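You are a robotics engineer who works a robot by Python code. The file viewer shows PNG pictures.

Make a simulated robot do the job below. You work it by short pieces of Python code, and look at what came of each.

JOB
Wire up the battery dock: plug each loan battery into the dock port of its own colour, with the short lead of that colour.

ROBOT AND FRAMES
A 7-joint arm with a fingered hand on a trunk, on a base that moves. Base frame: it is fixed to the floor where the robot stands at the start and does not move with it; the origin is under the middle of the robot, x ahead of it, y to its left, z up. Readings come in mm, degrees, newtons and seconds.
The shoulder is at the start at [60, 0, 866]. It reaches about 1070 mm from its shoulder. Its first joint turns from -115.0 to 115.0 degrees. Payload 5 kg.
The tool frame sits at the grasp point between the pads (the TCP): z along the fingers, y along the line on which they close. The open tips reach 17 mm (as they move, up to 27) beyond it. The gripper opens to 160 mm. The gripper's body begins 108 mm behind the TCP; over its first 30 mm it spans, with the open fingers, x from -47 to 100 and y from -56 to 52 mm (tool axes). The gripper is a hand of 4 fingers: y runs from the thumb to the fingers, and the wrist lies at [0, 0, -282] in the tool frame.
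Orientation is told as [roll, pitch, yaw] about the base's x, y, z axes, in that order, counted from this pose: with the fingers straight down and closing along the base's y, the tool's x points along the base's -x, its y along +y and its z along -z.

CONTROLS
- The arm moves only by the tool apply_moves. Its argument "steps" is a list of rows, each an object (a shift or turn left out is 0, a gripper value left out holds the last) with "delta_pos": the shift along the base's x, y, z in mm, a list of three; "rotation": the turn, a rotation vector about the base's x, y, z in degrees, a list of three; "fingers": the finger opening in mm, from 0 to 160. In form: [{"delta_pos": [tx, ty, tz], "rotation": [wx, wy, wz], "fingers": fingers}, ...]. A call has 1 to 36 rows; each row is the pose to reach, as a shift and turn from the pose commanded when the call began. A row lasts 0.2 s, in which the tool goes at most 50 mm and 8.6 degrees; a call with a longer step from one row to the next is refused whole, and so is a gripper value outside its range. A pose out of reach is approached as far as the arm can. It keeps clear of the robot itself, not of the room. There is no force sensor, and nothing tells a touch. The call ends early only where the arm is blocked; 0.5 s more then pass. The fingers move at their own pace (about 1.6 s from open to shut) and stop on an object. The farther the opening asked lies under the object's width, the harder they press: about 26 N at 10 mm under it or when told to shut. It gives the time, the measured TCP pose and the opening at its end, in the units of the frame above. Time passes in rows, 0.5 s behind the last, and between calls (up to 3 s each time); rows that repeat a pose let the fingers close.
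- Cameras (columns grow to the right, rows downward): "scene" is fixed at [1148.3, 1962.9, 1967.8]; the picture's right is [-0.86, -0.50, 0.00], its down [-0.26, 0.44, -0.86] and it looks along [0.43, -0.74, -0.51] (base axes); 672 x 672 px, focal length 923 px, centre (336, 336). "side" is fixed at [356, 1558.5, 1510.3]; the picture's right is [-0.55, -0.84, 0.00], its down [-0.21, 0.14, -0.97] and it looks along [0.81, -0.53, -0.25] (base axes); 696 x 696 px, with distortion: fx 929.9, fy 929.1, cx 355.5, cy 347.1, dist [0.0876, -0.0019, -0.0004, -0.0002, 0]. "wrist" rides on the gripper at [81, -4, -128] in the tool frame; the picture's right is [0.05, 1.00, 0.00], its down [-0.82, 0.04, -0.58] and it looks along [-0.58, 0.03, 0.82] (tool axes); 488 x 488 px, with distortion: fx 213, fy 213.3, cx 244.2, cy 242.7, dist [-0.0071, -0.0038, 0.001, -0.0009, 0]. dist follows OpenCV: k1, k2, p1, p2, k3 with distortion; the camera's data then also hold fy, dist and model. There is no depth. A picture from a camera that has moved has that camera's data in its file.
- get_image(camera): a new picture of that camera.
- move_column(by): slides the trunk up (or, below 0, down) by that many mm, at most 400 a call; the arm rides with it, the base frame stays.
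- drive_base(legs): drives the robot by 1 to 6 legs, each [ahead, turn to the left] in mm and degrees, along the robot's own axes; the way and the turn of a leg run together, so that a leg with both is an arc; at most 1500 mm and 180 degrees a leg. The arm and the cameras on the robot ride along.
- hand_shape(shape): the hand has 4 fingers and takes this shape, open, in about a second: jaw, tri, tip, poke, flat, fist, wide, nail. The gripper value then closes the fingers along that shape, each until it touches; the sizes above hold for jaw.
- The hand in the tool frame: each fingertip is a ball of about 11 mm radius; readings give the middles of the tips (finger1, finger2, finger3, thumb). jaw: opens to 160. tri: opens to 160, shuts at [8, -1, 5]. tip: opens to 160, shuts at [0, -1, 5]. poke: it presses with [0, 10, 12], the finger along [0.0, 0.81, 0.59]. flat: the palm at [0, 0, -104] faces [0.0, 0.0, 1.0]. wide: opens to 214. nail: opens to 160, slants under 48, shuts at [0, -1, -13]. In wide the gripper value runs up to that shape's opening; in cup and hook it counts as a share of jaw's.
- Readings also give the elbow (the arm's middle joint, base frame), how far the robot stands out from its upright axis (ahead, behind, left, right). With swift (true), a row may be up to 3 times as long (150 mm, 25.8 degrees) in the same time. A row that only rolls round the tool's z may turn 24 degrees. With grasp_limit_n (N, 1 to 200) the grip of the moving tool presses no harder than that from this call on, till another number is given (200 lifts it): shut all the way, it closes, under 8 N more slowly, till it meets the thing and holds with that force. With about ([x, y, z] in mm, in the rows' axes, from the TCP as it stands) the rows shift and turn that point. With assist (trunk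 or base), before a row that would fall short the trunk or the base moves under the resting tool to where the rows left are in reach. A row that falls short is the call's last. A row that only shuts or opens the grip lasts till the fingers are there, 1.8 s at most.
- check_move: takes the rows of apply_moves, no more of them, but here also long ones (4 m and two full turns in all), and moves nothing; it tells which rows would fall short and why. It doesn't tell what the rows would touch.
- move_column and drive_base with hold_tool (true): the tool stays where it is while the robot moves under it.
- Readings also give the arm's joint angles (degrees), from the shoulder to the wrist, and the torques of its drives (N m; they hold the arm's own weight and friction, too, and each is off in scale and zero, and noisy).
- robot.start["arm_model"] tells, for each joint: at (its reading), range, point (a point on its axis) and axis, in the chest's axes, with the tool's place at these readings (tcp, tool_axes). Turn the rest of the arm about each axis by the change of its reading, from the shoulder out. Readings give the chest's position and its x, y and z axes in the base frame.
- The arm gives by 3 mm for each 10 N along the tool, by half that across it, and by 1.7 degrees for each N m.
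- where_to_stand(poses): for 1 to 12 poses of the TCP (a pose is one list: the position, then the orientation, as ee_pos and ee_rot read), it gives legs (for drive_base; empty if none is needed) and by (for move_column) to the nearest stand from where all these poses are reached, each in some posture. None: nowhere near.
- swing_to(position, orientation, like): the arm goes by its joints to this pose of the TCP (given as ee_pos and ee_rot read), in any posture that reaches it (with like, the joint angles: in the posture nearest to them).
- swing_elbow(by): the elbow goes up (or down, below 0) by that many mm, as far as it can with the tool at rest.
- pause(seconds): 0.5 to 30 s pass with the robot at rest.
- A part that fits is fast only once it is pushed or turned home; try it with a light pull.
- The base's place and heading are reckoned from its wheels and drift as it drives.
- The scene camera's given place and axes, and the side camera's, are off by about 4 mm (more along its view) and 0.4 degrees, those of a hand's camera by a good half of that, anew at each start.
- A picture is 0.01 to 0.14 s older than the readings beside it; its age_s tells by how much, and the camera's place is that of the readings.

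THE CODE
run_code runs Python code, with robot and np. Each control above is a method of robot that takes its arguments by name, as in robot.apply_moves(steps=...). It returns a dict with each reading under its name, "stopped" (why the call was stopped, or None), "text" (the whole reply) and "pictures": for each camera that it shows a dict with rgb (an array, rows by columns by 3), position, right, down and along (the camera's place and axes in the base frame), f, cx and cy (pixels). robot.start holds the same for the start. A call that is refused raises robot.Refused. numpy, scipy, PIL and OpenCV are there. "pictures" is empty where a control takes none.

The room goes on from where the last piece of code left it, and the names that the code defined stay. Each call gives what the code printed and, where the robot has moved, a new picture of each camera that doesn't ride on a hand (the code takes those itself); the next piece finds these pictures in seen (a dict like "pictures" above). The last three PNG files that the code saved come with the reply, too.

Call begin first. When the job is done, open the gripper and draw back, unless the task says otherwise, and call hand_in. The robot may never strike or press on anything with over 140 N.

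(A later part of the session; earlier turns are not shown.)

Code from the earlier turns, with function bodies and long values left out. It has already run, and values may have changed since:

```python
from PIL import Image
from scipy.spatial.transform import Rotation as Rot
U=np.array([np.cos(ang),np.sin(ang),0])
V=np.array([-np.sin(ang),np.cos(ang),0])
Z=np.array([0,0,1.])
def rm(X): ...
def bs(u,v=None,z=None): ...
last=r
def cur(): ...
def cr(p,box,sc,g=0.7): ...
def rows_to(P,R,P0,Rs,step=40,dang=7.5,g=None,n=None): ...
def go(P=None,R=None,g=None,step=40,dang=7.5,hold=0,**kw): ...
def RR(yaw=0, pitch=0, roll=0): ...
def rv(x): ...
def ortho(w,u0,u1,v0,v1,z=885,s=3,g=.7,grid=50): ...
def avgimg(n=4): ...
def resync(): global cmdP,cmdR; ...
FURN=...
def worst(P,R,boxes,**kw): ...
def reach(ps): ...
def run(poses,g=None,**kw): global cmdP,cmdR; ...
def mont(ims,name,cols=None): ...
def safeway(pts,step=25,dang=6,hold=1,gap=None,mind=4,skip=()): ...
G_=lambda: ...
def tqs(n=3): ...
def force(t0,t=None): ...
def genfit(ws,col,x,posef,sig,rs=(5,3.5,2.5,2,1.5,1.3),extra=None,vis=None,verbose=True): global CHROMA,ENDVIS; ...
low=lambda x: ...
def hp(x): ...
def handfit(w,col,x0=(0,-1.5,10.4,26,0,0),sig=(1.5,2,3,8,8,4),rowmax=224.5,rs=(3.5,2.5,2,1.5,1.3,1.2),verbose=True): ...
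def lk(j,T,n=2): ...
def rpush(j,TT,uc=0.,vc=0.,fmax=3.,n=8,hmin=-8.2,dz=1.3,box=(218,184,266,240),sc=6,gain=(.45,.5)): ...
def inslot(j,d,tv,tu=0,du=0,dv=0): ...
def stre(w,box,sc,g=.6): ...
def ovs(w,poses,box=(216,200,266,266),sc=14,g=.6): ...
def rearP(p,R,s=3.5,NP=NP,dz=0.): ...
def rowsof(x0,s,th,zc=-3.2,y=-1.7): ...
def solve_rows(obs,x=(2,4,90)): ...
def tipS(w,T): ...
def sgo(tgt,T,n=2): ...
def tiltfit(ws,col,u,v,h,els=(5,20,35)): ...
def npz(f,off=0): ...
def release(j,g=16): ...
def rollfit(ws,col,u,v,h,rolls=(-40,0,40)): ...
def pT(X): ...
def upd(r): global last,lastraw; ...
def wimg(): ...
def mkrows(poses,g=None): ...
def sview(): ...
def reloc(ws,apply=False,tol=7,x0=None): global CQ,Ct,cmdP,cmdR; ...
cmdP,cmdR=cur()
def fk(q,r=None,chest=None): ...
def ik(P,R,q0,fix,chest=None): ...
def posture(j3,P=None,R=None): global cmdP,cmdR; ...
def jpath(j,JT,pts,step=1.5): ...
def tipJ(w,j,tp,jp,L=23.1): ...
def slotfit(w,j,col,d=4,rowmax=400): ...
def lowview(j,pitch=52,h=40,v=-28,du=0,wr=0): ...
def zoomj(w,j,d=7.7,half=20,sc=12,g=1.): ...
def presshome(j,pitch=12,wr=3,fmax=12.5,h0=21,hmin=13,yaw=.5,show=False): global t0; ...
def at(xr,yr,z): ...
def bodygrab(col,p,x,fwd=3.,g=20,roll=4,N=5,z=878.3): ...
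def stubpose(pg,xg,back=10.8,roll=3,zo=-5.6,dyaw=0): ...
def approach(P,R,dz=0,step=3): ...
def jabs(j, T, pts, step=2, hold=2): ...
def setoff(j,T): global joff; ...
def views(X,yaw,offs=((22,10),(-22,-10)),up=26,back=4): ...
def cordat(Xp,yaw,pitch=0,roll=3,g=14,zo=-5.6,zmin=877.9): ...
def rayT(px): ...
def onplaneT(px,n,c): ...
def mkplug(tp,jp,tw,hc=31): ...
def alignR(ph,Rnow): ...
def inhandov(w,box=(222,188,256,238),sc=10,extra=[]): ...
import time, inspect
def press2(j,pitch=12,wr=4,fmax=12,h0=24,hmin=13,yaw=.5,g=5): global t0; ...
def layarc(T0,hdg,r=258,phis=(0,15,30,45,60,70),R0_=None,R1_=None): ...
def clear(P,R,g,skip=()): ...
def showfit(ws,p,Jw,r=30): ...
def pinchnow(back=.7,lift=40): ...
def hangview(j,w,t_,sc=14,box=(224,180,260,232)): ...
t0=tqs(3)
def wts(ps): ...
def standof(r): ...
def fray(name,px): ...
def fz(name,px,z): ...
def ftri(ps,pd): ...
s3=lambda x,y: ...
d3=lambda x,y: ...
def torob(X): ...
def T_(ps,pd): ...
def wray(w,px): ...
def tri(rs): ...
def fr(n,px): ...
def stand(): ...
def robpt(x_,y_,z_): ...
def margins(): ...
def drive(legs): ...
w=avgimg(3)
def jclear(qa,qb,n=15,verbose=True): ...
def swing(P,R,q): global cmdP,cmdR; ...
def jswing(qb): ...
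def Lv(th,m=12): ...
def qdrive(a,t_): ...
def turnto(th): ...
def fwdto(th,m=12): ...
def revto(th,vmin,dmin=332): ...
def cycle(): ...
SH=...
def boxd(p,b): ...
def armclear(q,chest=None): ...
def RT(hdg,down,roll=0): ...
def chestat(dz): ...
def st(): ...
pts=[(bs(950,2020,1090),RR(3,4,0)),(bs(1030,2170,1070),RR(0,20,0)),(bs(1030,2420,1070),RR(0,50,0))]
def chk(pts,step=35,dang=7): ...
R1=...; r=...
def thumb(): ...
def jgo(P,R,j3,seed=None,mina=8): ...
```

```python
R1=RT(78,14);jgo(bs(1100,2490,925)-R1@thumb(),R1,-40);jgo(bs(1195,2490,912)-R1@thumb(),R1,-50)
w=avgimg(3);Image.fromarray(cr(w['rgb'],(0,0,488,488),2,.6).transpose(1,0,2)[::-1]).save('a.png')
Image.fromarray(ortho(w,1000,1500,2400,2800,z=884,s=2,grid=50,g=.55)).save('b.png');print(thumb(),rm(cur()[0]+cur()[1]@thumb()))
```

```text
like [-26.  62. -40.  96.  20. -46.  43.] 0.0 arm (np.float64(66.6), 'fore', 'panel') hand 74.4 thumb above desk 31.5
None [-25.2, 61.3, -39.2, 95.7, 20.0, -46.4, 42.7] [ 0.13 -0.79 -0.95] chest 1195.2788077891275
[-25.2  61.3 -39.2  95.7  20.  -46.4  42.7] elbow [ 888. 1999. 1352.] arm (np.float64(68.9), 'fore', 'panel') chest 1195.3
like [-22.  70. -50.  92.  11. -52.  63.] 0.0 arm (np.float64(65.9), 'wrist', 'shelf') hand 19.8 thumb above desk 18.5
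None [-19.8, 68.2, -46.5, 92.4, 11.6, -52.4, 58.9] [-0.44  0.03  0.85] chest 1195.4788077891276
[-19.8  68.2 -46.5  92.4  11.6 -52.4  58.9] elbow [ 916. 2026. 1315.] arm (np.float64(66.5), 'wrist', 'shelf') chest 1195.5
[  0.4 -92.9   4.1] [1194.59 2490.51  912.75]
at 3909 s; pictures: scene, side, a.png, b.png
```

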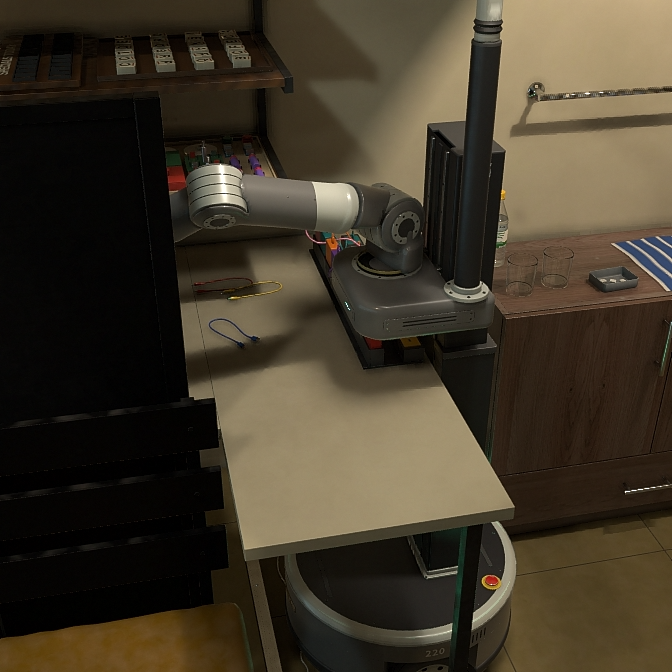

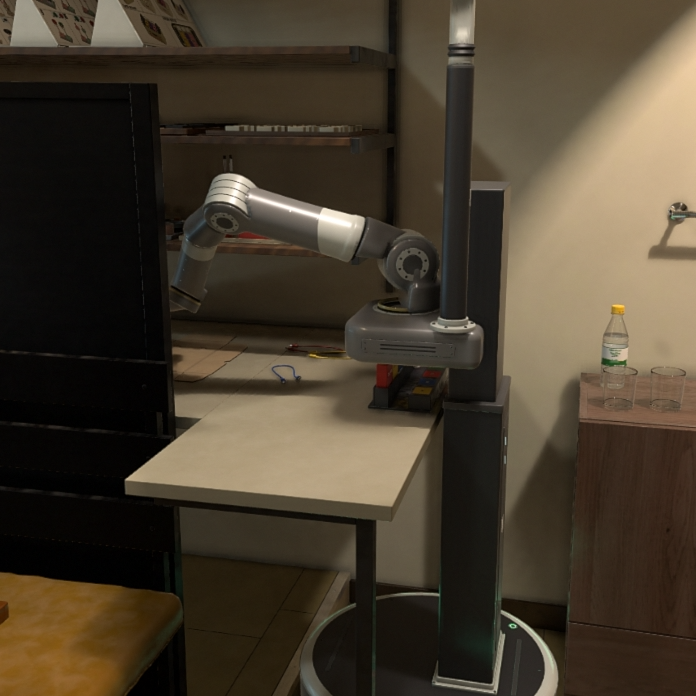

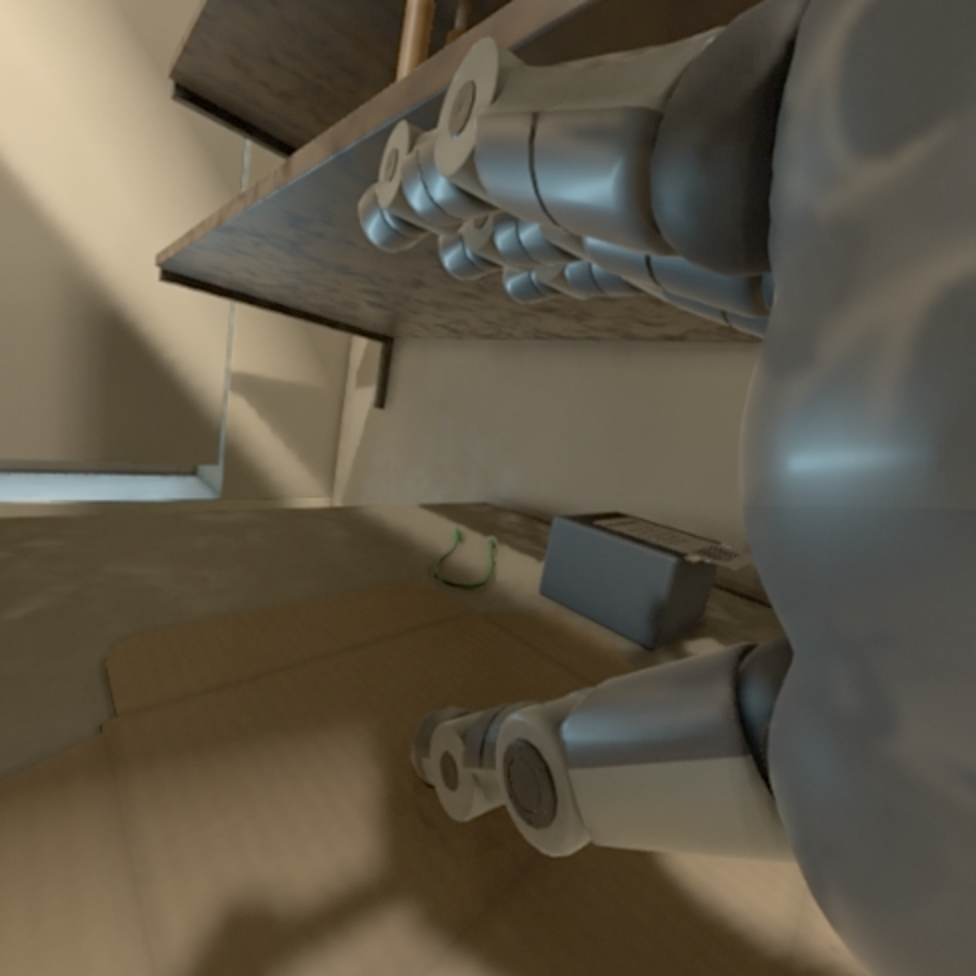

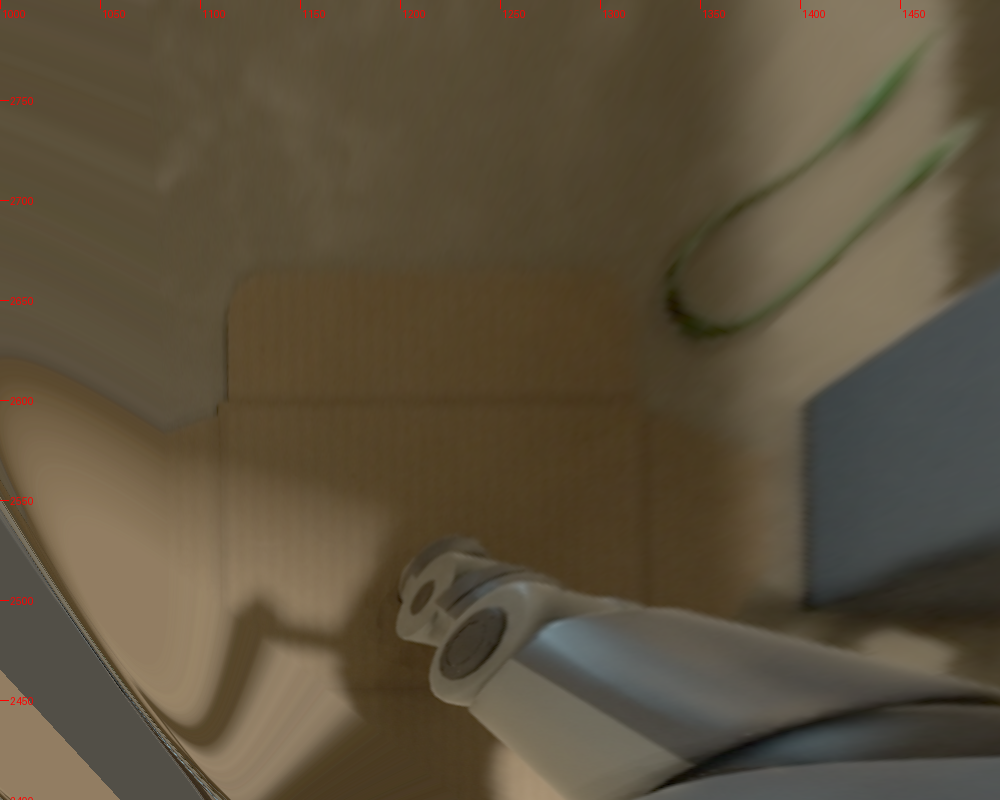

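```python
def tipw(): P,R=cur();return P+R@thumb()
def touch(f=1.5,zmin=889,dz=1.5):
    for k in range(16):
        go(cmdP-Z*dz,step=3,hold=1);F=force(t0)
        if -F[2]>f or tipw()[2]<zmin:break
    print('touch',rm(tipw()),F,thumb());return F
go(cmdP+U*12-Z*10,step=4,hold=1);t0=tqs(3);touch(1.8)
go(cmdP-V*15,step=3,hold=1);print(rm(tipw()),force(t0));st()
w=avgimg(3);Image.fromarray(ortho(w,1000,1500,2400,2800,z=884,s=2,grid=50,g=.55)).save('b.png')
```

```text
Traceback (most recent call last):
  File "code611", line 7, in <module>
    go(cmdP+U*12-Z*10,step=4,hold=1);t0=tqs(3);touch(1.8)
    ~~^^^^^^^^^^^^^^^^^^^^^^^^^^^^^^
  File "code6", line 34, in go
    return run(ps+[ps[-1]]*hold,g,**kw)
  File "code145", line 10, in run
    if d<8: raise RuntimeError(f'too close to {k} {d} {s_} at {rm(P)}')
            ^^^^^^^^^^^^^^^^^^^^^^^^^^^^^^^^^^^^^^^^^^^^^^^^^^^^^^^^^^^
RuntimeError: too close to shelf1 4.7 [-30, 124, -14] at [1202.24 2508.01 1000.63]
at 3909 s; pictures: none, as the robot has not moved
```

```python
FURN['shelf1']=((1220,1838,1158),(1720,3200,1300));FURN['bracket']=((1220,1820,1140),(1720,1862,1300));FURN['box']=((1402,2490,880),(1520,2602,955))
go(cmdP+U*12-Z*10,step=4,hold=1);t0=tqs(3);touch(1.8)
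go(cmdP-V*15,step=3,hold=1);print(rm(tipw()),force(t0));st()
w=avgimg(3);Image.fromarray(ortho(w,1000,1500,2400,2800,z=884,s=2,grid=50,g=.55)).save('b.png')
```

```text
touch [1206.53 2488.78  897.17] [ 0.14  0.79 -3.62] [  0.6 -90.9   3.9]
[1205.58 2478.46  897.94] [ 0.21 -0.21 -5.27]
[-18.8  69.4 -46.2  93.7  13.5 -56.2  59.7] elbow [ 922. 2033. 1304.] arm (np.float64(71.9), 'wrist', 'shelf') chest 1194.8
at 3916 s; pictures: scene, side, b.png
```

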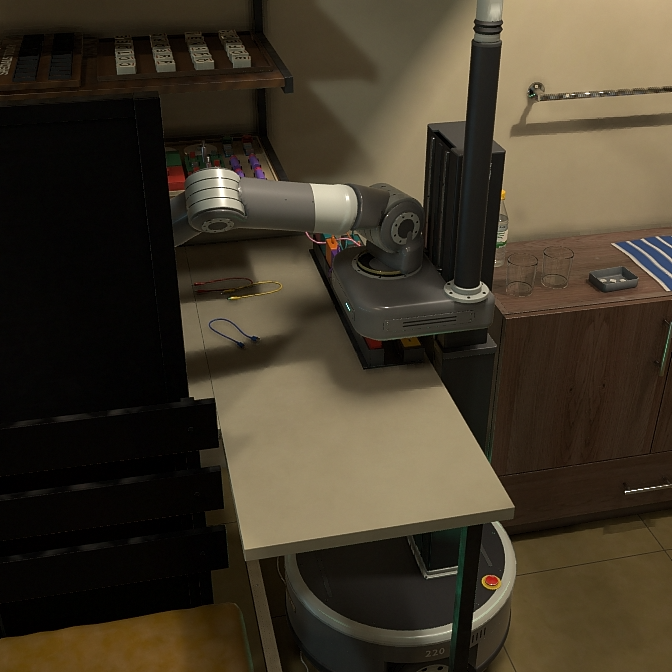

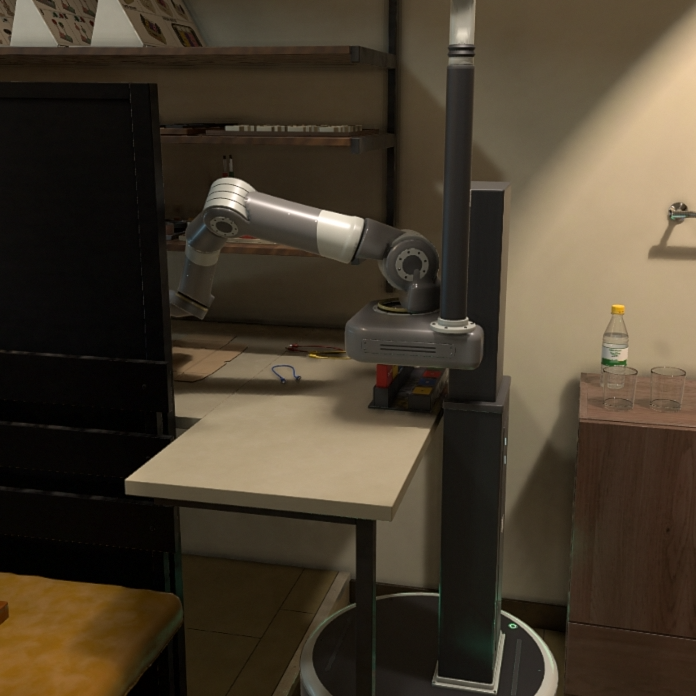

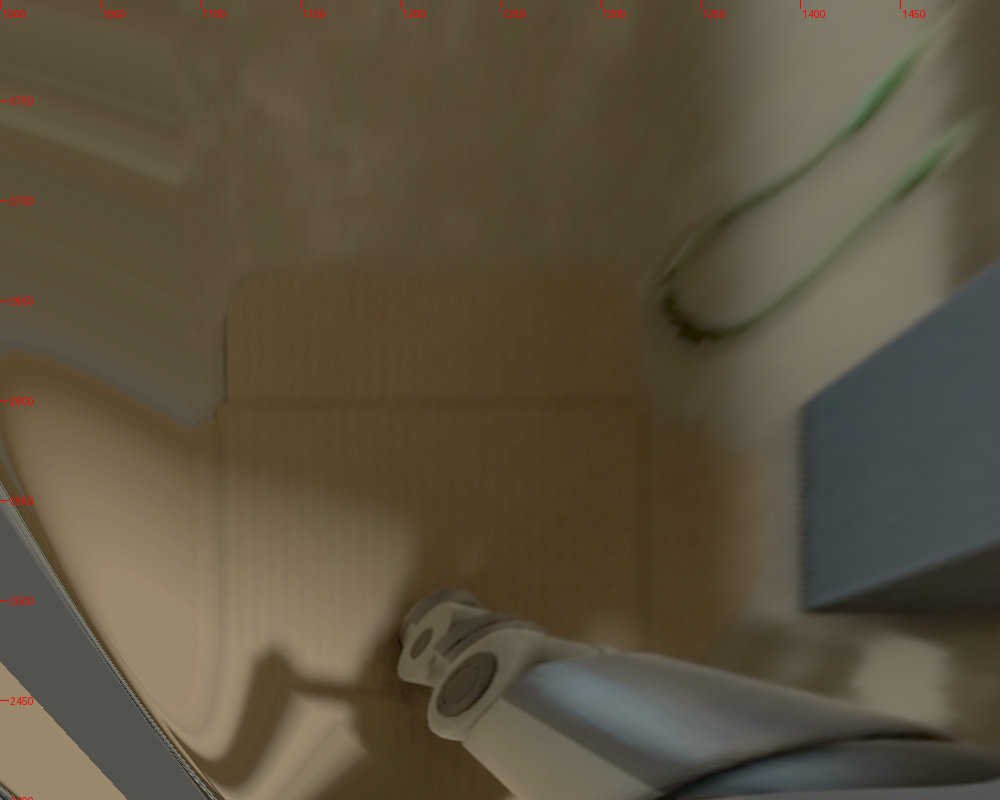

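```python
go(cmdP+Z*14,step=4,hold=1);print(thumb())
R1=RT(79,12);jgo(bs(1215,2600,908)-R1@thumb(),R1,-50);jgo(bs(1215,2680,904)-R1@thumb(),R1,-55)
t0=tqs(3);print(rm(tipw()),thumb())
for k in range(9):
    go(cmdP-Z*1.5,step=3,hold=1);F=force(t0);print(rm(tipw()),F,thumb())
    if thumb()[1]>-91.7 or -F[2]>2.5:break
st();w=avgimg(3);Image.fromarray(ortho(w,1050,1500,2500,2800,z=884,s=2.5,grid=50,g=.55)).save('b.png')
```

```text
[  0.2 -92.4   4.7]
like [-12.  80. -50.  64.   7. -37.  62.] 0.0 arm (np.float64(57.1), 'wrist', 'shelf') hand 21.2 thumb above desk 14.5
None [-10.3, 78.4, -46.1, 63.9, 6.5, -36.6, 57.7] [-0.19  0.17  0.32] chest 1194.5788077891275
[-10.3  78.4 -46.1  63.9   6.5 -36.6  57.7] elbow [ 974. 2053. 1247.] arm (np.float64(63.2), 'wrist', 'shelf') chest 1194.6
like [  3.  94. -55.  22.  -5. -12.  67.] 0.0 arm (np.float64(53.3), 'wrist', 'shelf') hand 18.1 thumb above desk 10.5
None [3.1, 93.0, -48.8, 21.9, -5.4, -11.5, 60.8] [-0.28 -0.49 -0.11] chest 1193.0788077891275
[  3.1  93.  -48.8  21.9  -5.4 -11.5  60.8] elbow [1068. 2054. 1147.] arm (np.float64(65.4), 'fore', 'shelf') chest 1193.1
[1214.56 2679.81  904.49] [  0.5 -92.6   4.4]
ELBOW LOW [1068.22 2052.64 1143.68]
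[1216.05 2679.65  901.59] [ 1.25  6.25 -0.89] [  0.5 -92.6   4.4]
ELBOW LOW [1068.1  2053.98 1140.68]
[1215.06 2681.52  901.29] [-1.62 -8.1   1.59] [  0.5 -92.6   4.4]
ELBOW LOW [1073.97 2052.07 1136.18]
[1217.05 2679.26  899.69] [ 4.27 20.66 -4.26] [  0.5 -92.6   4.4]
[  4.2  94.3 -49.2  19.1  -5.1 -10.1  60.3] elbow [1074. 2052. 1136.] arm (np.float64(66.9), 'fore', 'shelf') chest 1193.1
at 3925 s; pictures: scene, side, b.png
```

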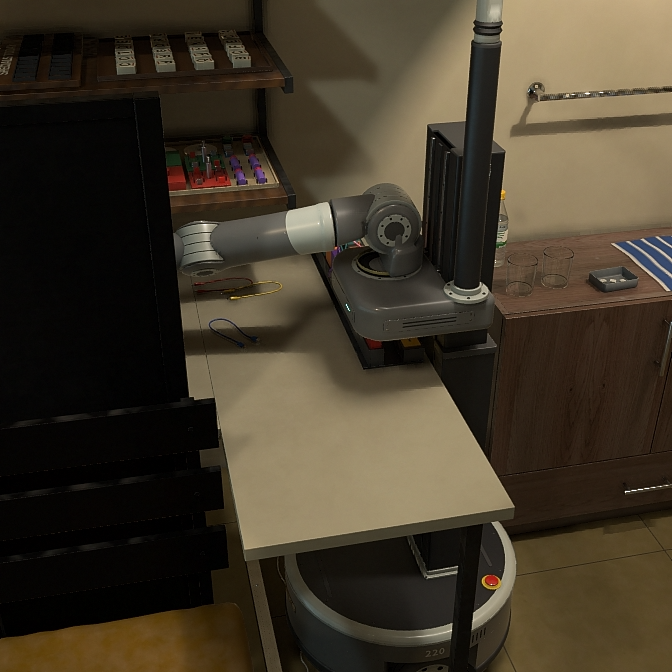

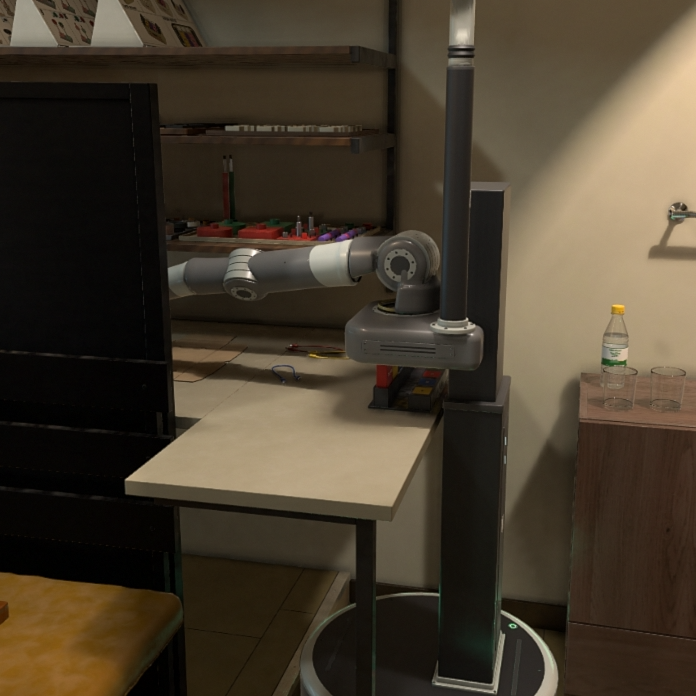

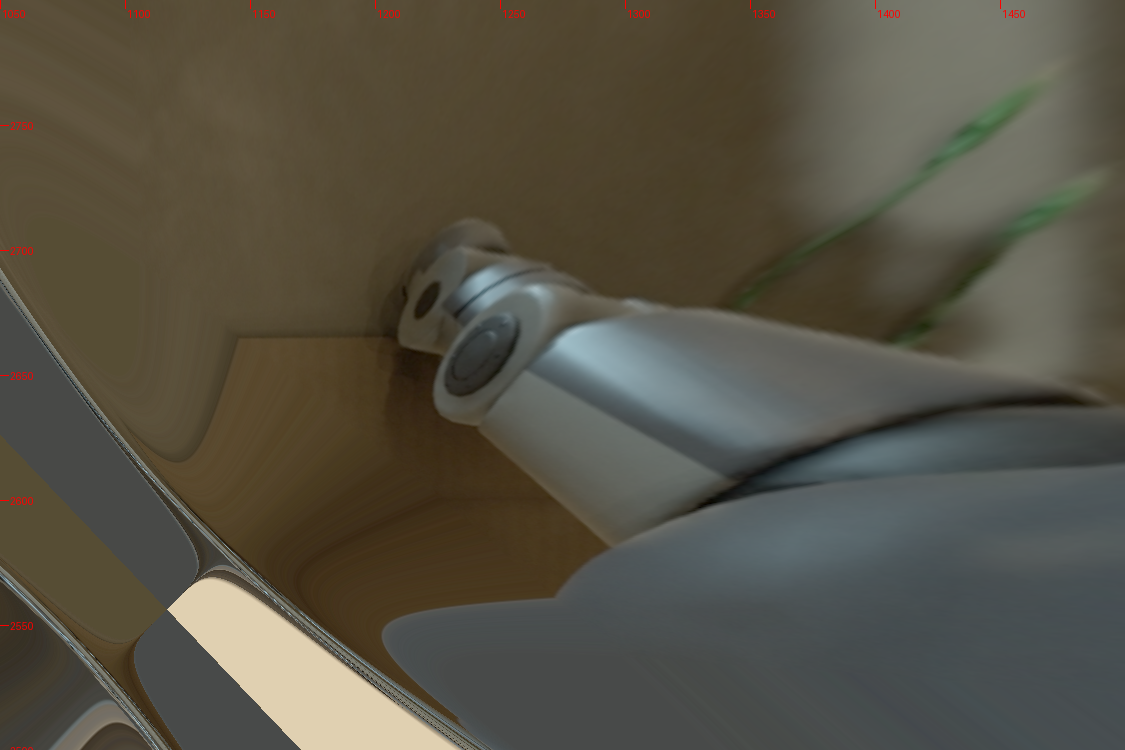

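```python
_src=inspect.getsource(run).replace("    if last['elbow'][2]<1200: print('ELBOW LOW',rm(np.array(last['elbow'])))\n","");exec(_src)
def fz_():
    F=force(t0);S_=fk(np.array(last['joint angles']))[2][1];a=rm(tipw()-S_);a/=np.linalg.norm(a);n=np.array([0,0,1.])-a*a[2];n/=np.linalg.norm(n);return round(F@n,1)
def down(zmin=890.5,dz=1.2,n=12,lim=1.0):
    y0=thumb()[1]
    for k in range(n):
        go(cmdP-Z*dz,step=3,hold=1);print(rm(tipw()),fz_(),thumb()[1])
        if thumb()[1]>y0+lim or fz_()<-2.2 or tipw()[2]<zmin:break
down()
for k in range(4):
    go(cmdP-V*6,step=3,hold=1);print('pull',rm(tipw()),fz_(),thumb())
st();w=avgimg(3);Image.fromarray(ortho(w,1050,1500,2500,2800,z=884,s=2.5,grid=50,g=.55)).save('b.png')
```

```text
[1215.64 2681.12  896.89] -0.9 -92.6
[1215.03 2680.46  897.69] 0.6 -92.6
[1215.17 2680.47  897.49] 0.0 -92.6
[1214.94 2680.95  895.29] 0.8 -92.6
[1215.71 2679.28  894.59] -1.4 -92.6
[1214.95 2677.82  892.95] -2.5 -91.9
pull [1214.57 2672.92  892.98] -1.2 [  0.3 -91.9   4.5]
pull [1214.22 2666.94  893.08] -3.1 [ -0.1 -93.8   4.2]
pull [1215.56 2661.27  896.01] -3.6 [  0.  -91.8   4.3]
pull [1216.14 2655.66  895.05] -4.6 [ -0.9 -93.1   4. ]
[ -4.2  89.7 -53.   39.6   4.6 -23.2  61.6] elbow [1019. 2058. 1173.] arm (np.float64(74.6), 'fore', 'shelf') chest 1195.9
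at 3932 s; pictures: scene, side, b.png
```

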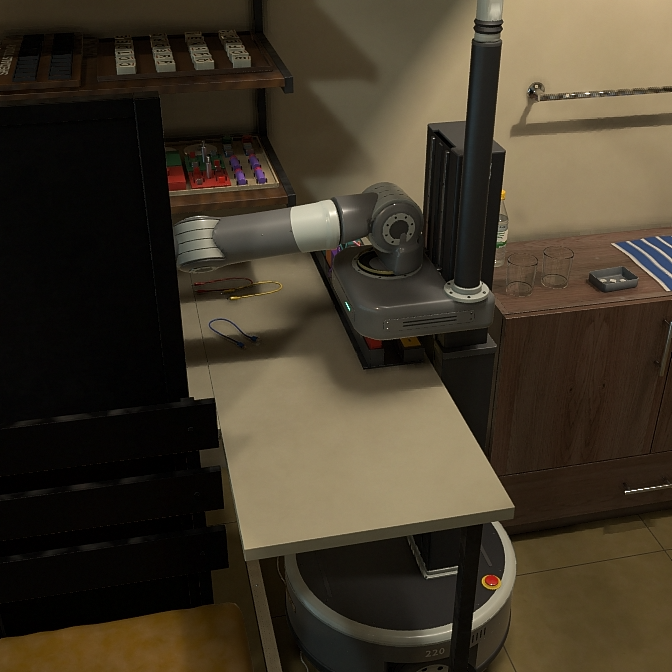

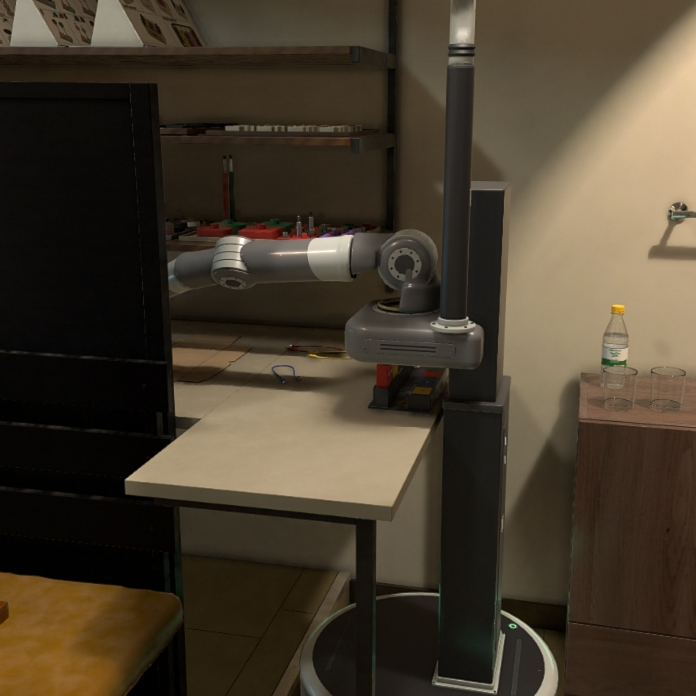

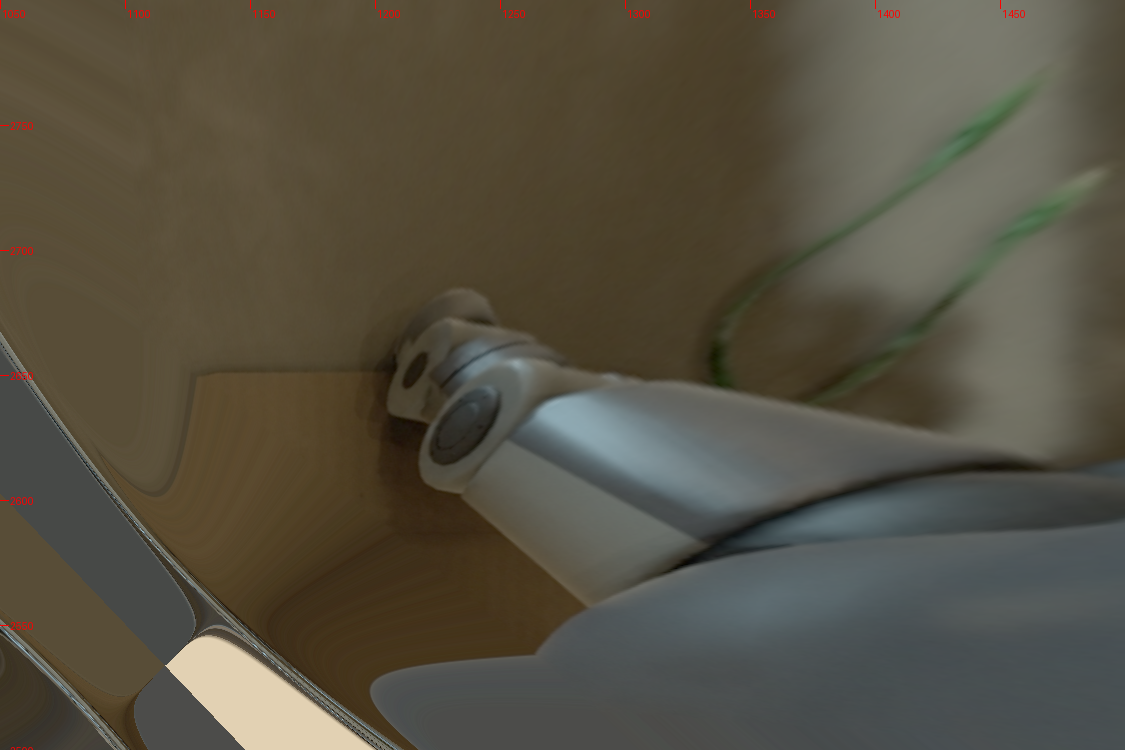

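```python
for k in range(5):
    go(cmdP-V*5.6,step=3,hold=1);print('pull',rm(tipw()),fz_(),thumb())
go(cmdP+V*4,step=3,hold=1);go(cmdP+Z*14,step=4,hold=1);st()
R1=RT(74,10);jgo(bs(1260,2570,912)-R1@thumb(),R1,-60)
w=avgimg(4);Image.fromarray(ortho(w,1150,1500,2500,2800,z=884,s=3,grid=25,g=.55)).save('b.png')
```

```text
pull [1215.79 2649.56  893.75] -4.9 [ -0.9 -93.1   4. ]
pull [1214.82 2644.56  894.87] -4.3 [ -0.9 -93.1   4. ]
pull [1215.36 2639.16  893.7 ] -3.8 [ -0.9 -93.1   4. ]
pull [1214.18 2632.44  893.37] -3.9 [ -0.9 -93.1   4. ]
pull [1214.   2629.92  895.37] -4.3 [  0.1 -92.3   4.1]
[ -8.5  84.2 -51.   52.7   4.7 -30.3  62.3] elbow [ 989. 2056. 1209.] arm (np.float64(65.2), 'wrist', 'shelf') chest 1195.8
like [-16.  84. -60.  70.  15. -40.  69.] 0.0 arm (np.float64(59.0), 'wrist', 'shelf') hand 19.3 thumb above desk 7.4
None [-15.2, 82.9, -58.3, 70.7, 14.0, -40.7, 67.6] [-1.41  0.35 -1.57] chest 1192.5788077891275
[-15.2  82.9 -58.3  70.7  14.  -40.7  67.6] elbow [ 945. 2051. 1220.] arm (np.float64(58.7), 'fore', 'shelf') chest 1192.6
at 3939 s; pictures: scene, side, b.png
```

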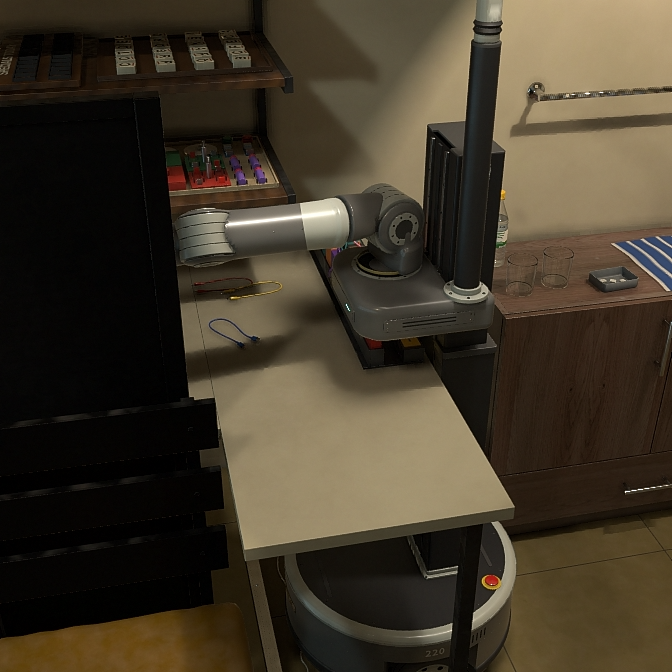

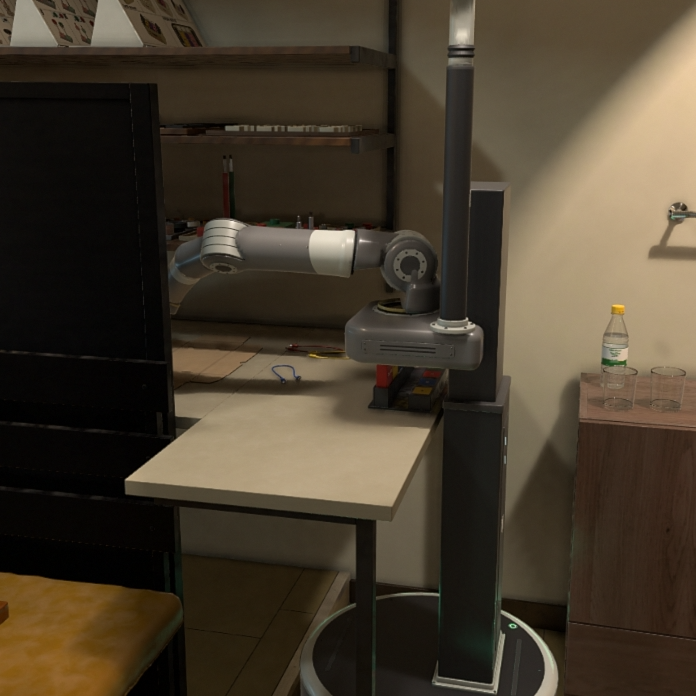

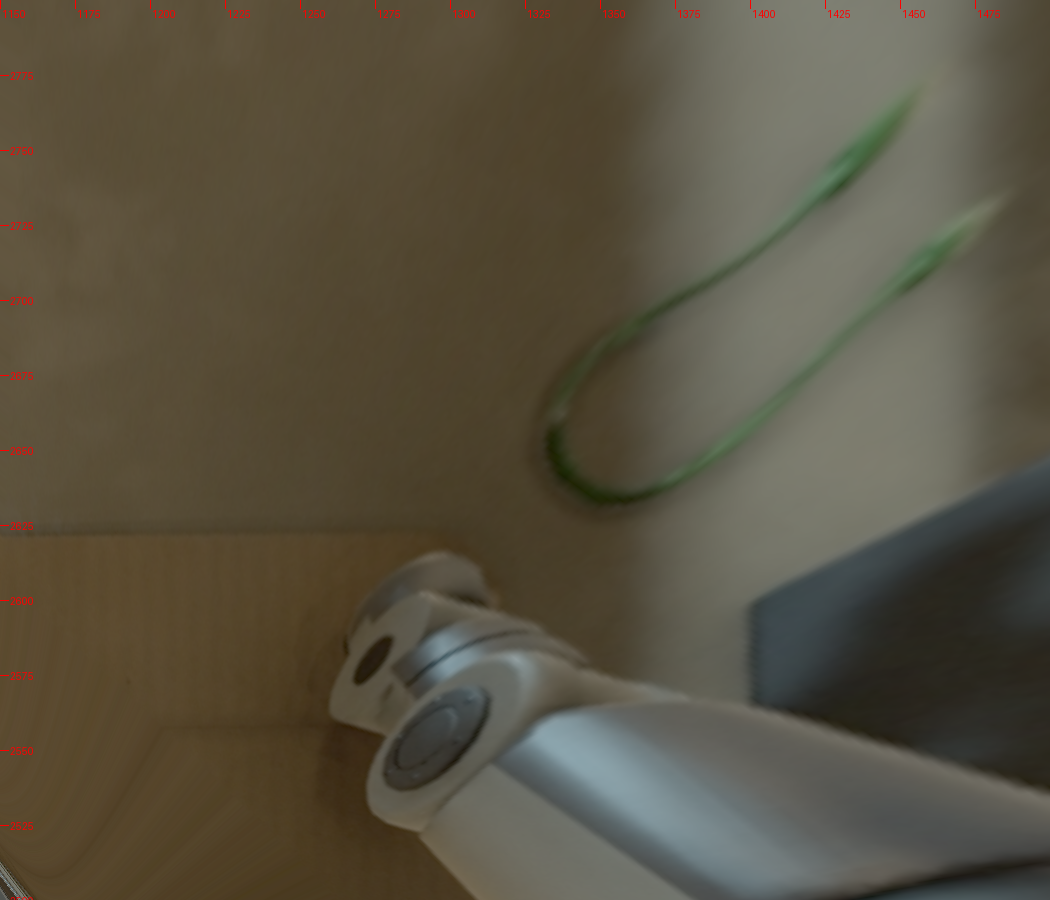

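```python
S_=fk(np.array(last['joint angles']))[2][1]
for dn in (6,7,8,10):
    R1=RT(71.2,dn);P=bs(1349,2646,894)-R1@thumb();print(dn,np.linalg.norm(P-R1[:,2]*282-S_).round(1))
R1=RT(71.2,8)
jgo(bs(1335,2625,906)-R1@thumb(),R1,-70)
jgo(bs(1349,2645,904)-R1@thumb(),R1,-70)
w=avgimg(4);print(rm(tipw()))
mont([ortho(w,1280,1420,2580,2720,z=884,s=5,grid=20,g=.55),cr(w['rgb'],(40,160,170,290),6,.55).transpose(1,0,2)[::-1]],'a.png')
```

```text
6 775.6
7 776.7
8 777.9
10 780.6
like [ -3.  95. -70.  44.  17. -27.  71.] 0.0 arm (np.float64(42.0), 'fore', 'shelf') hand 10.4 thumb above desk 12.5
None [-2.0, 90.9, -62.8, 45.5, 14.8, -27.3, 64.6] [ 0.16 -1.1   0.26] chest 1182.6788077891276
[ -2.   90.9 -62.8  45.5  14.8 -27.3  64.6] elbow [1035. 2055. 1155.] arm (np.float64(41.8), 'fore', 'shelf') chest 1182.7
like [  5.  96. -70.  30.  15. -19.  67.] 0.0 arm (np.float64(38.0), 'fore', 'shelf') hand 21.8 thumb above desk 10.5
None [5.2, 94.5, -64.5, 30.3, 14.5, -18.8, 61.6] [-0.32  1.02  1.56] chest 1182.6788077891276
[  5.2  94.5 -64.5  30.3  14.5 -18.8  61.6] elbow [1088. 2048. 1136.] arm (np.float64(35.9), 'fore', 'shelf') chest 1182.7
[1348.99 2645.92  905.56]
at 3942 s; pictures: scene, side, a.png
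```

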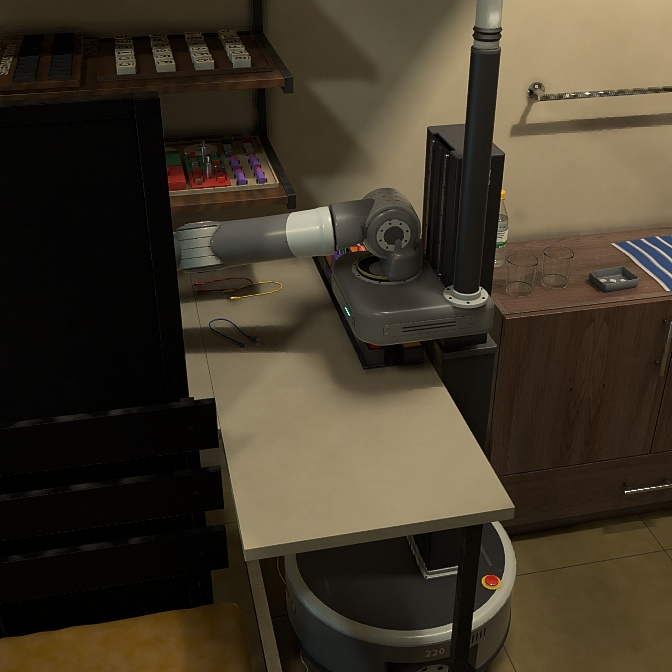

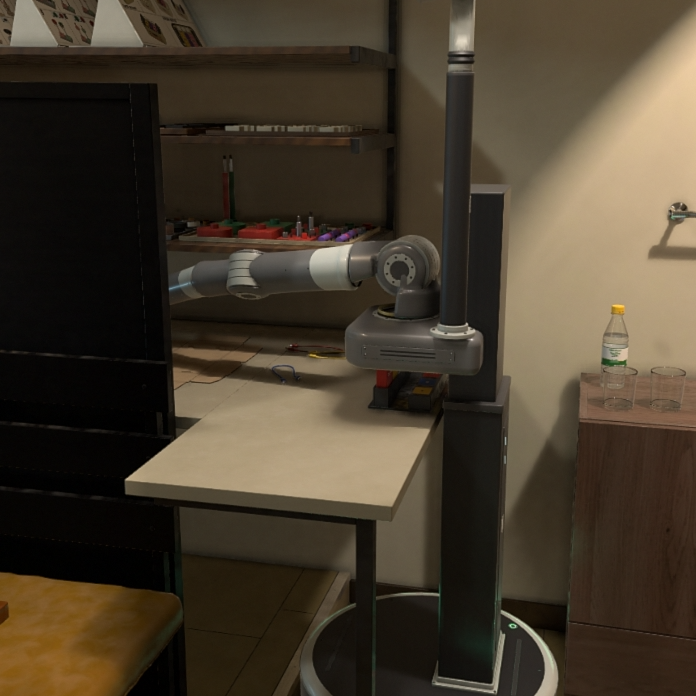

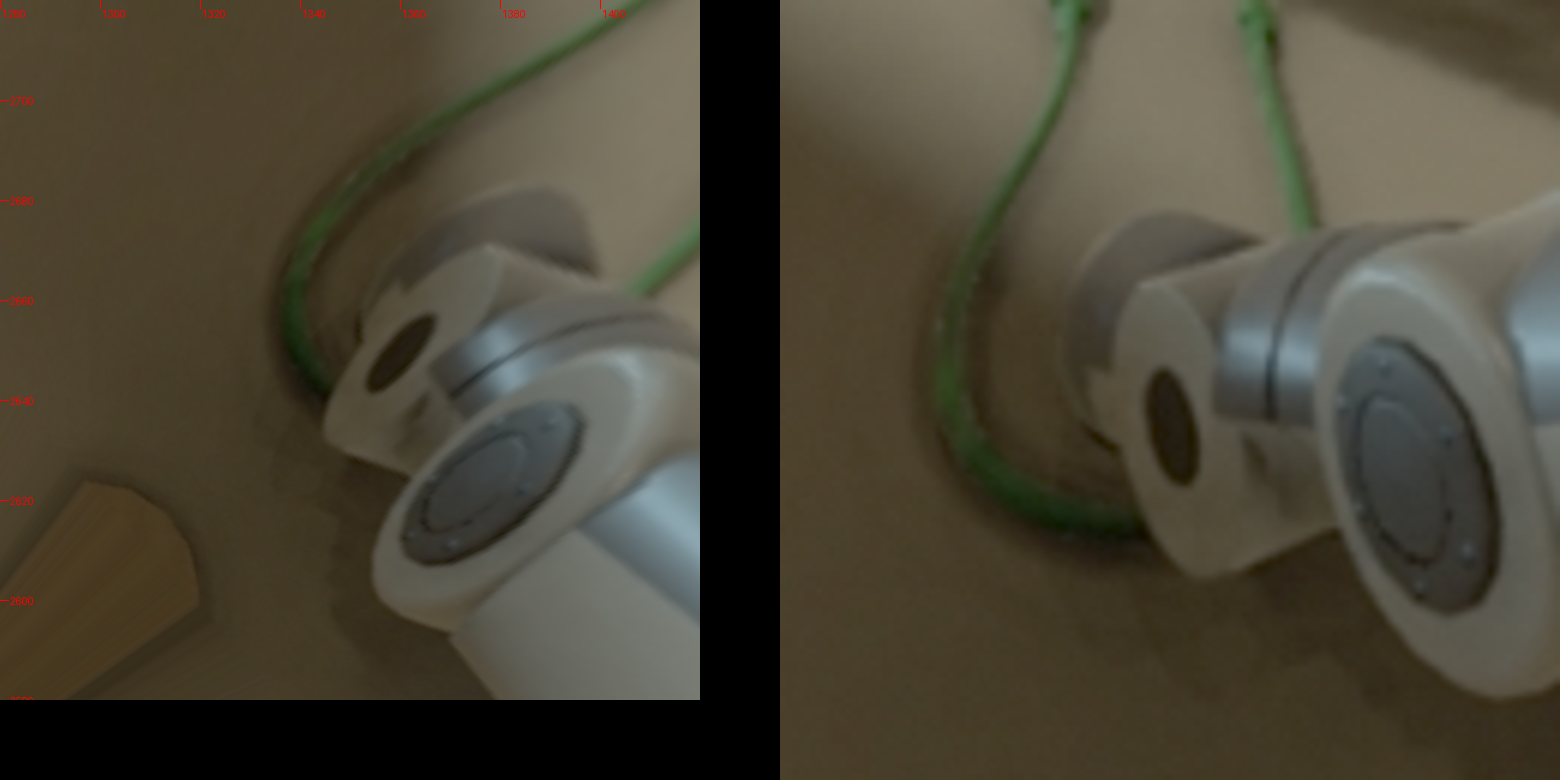

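```python
import inspect
from PIL import Image
w=wimg();Image.fromarray(w['rgb']).resize((976,976),Image.LANCZOS).save('w.png')
st();print(rm(tipw()),rm(cur()[0]),last['fingertips'],SH)
Image.fromarray(seen['side']['rgb']).save('s.png');Image.fromarray(seen['scene']['rgb']).save('c.png')
```

```text
[  5.2  94.5 -64.5  30.3  14.5 -18.8  61.6] elbow [1088. 2048. 1136.] arm (np.float64(35.9), 'fore', 'shelf') chest 1182.7
[1348.99 2645.92  905.56] [1351.7  2653.96  998.28] [[30.3, 90.2, 5.9], [0.2, 91.1, 7.1], [-30.1, 90.0, 6.0], [0.3, -93.0, 4.5]] {'shelf': ((1220, 1838, 1160), (1720, 3200, 1300)), 'bracket': ((1220, 1836, 1145), (1720, 1860, 1185)), 'shelf2': ((1220, 1836, 1400), (1720, 3200, 1500)), 'panel': ((740, 2100, 0), (803, 3200, 1560)), 'box': ((1402, 2490, 880), (1520, 2600, 955)), 'bats': ((940, 1695, 883), (1536, 1723, 1010))}
at 3942 s; pictures: w.png, s.png, c.png
```

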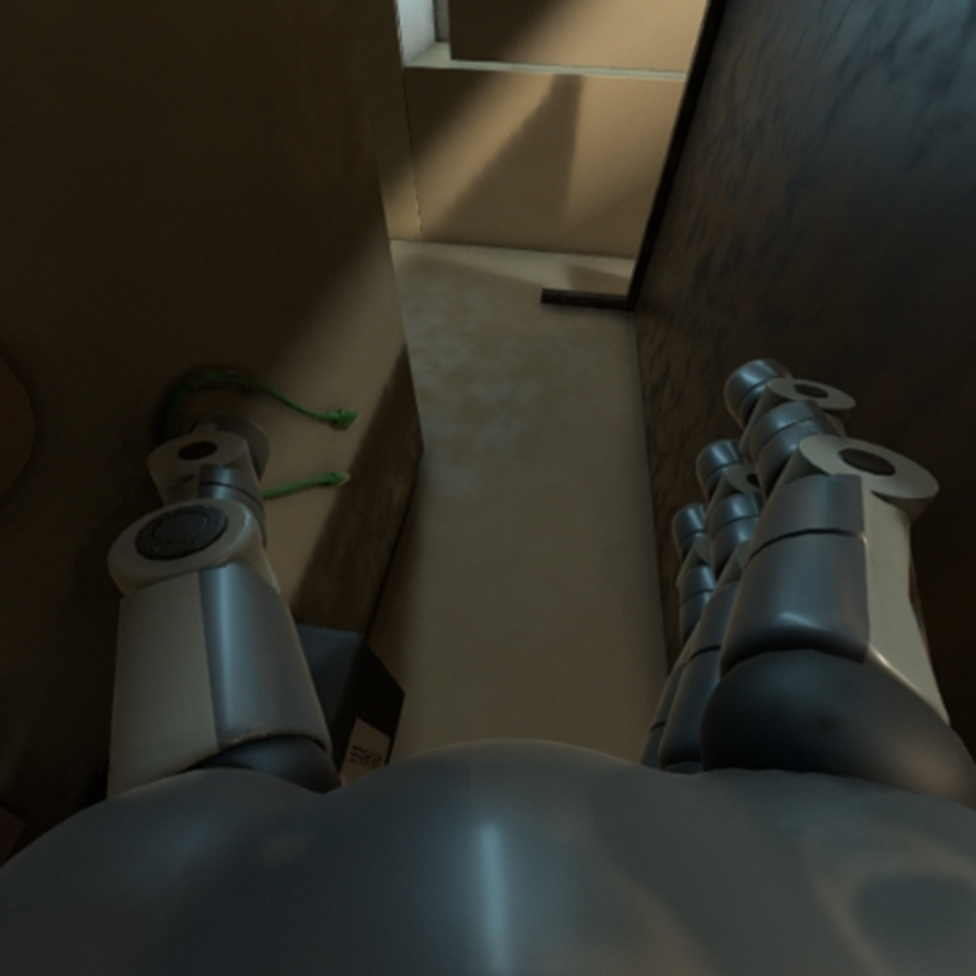

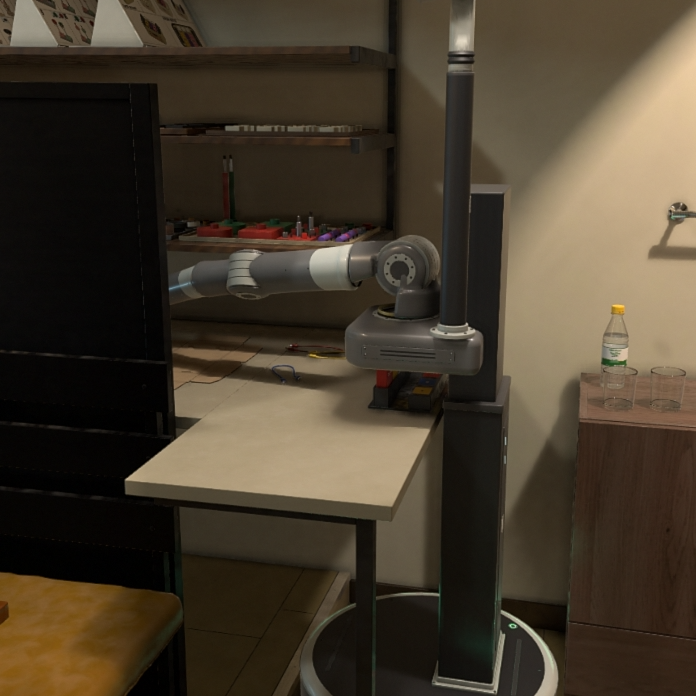

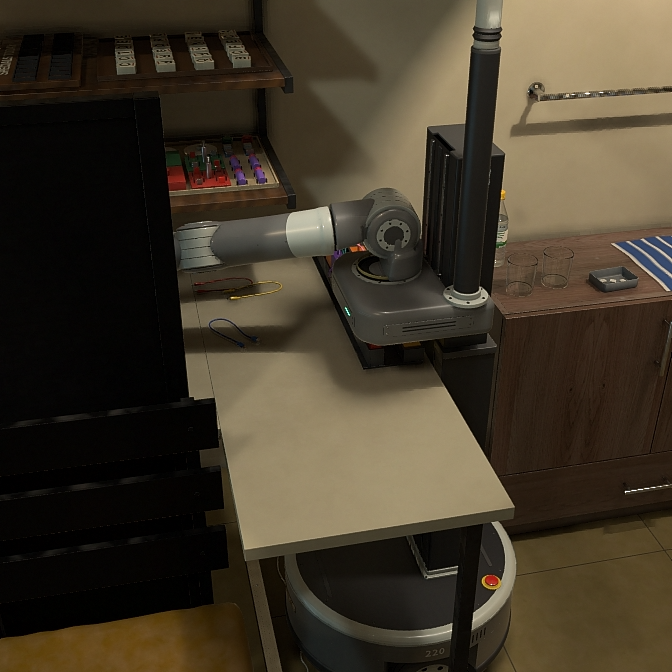

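```python
from PIL import ImageDraw
def topv(w,u0,u1,v0,v1,s=4,z=884.5,g=.55,marks=()):
    im=Image.fromarray(ortho(w,u0,u1,v0,v1,z=z,s=s,g=g,grid=25));d=ImageDraw.Draw(im)
    for (u_,v_,r_,c_) in marks:
        x=(u_-u0)*s;y=(v1-v_)*s;d.ellipse([x-r_*s,y-r_*s,x+r_*s,y+r_*s],outline=c_)
    return np.array(im)
w=avgimg(3);t_=rm(tipw())
Image.fromarray(topv(w,1270,1500,2570,2790,marks=[(t_[0],t_[1],11,'yellow')])).save('a.png')
Image.fromarray(cr(w['rgb'],(50,160,210,300),6,.5)).save('b.png')
print(rm(w['position']))
```

```text
[1233.93 2557.73 1010.88]
at 3942 s; pictures: a.png, b.png
```

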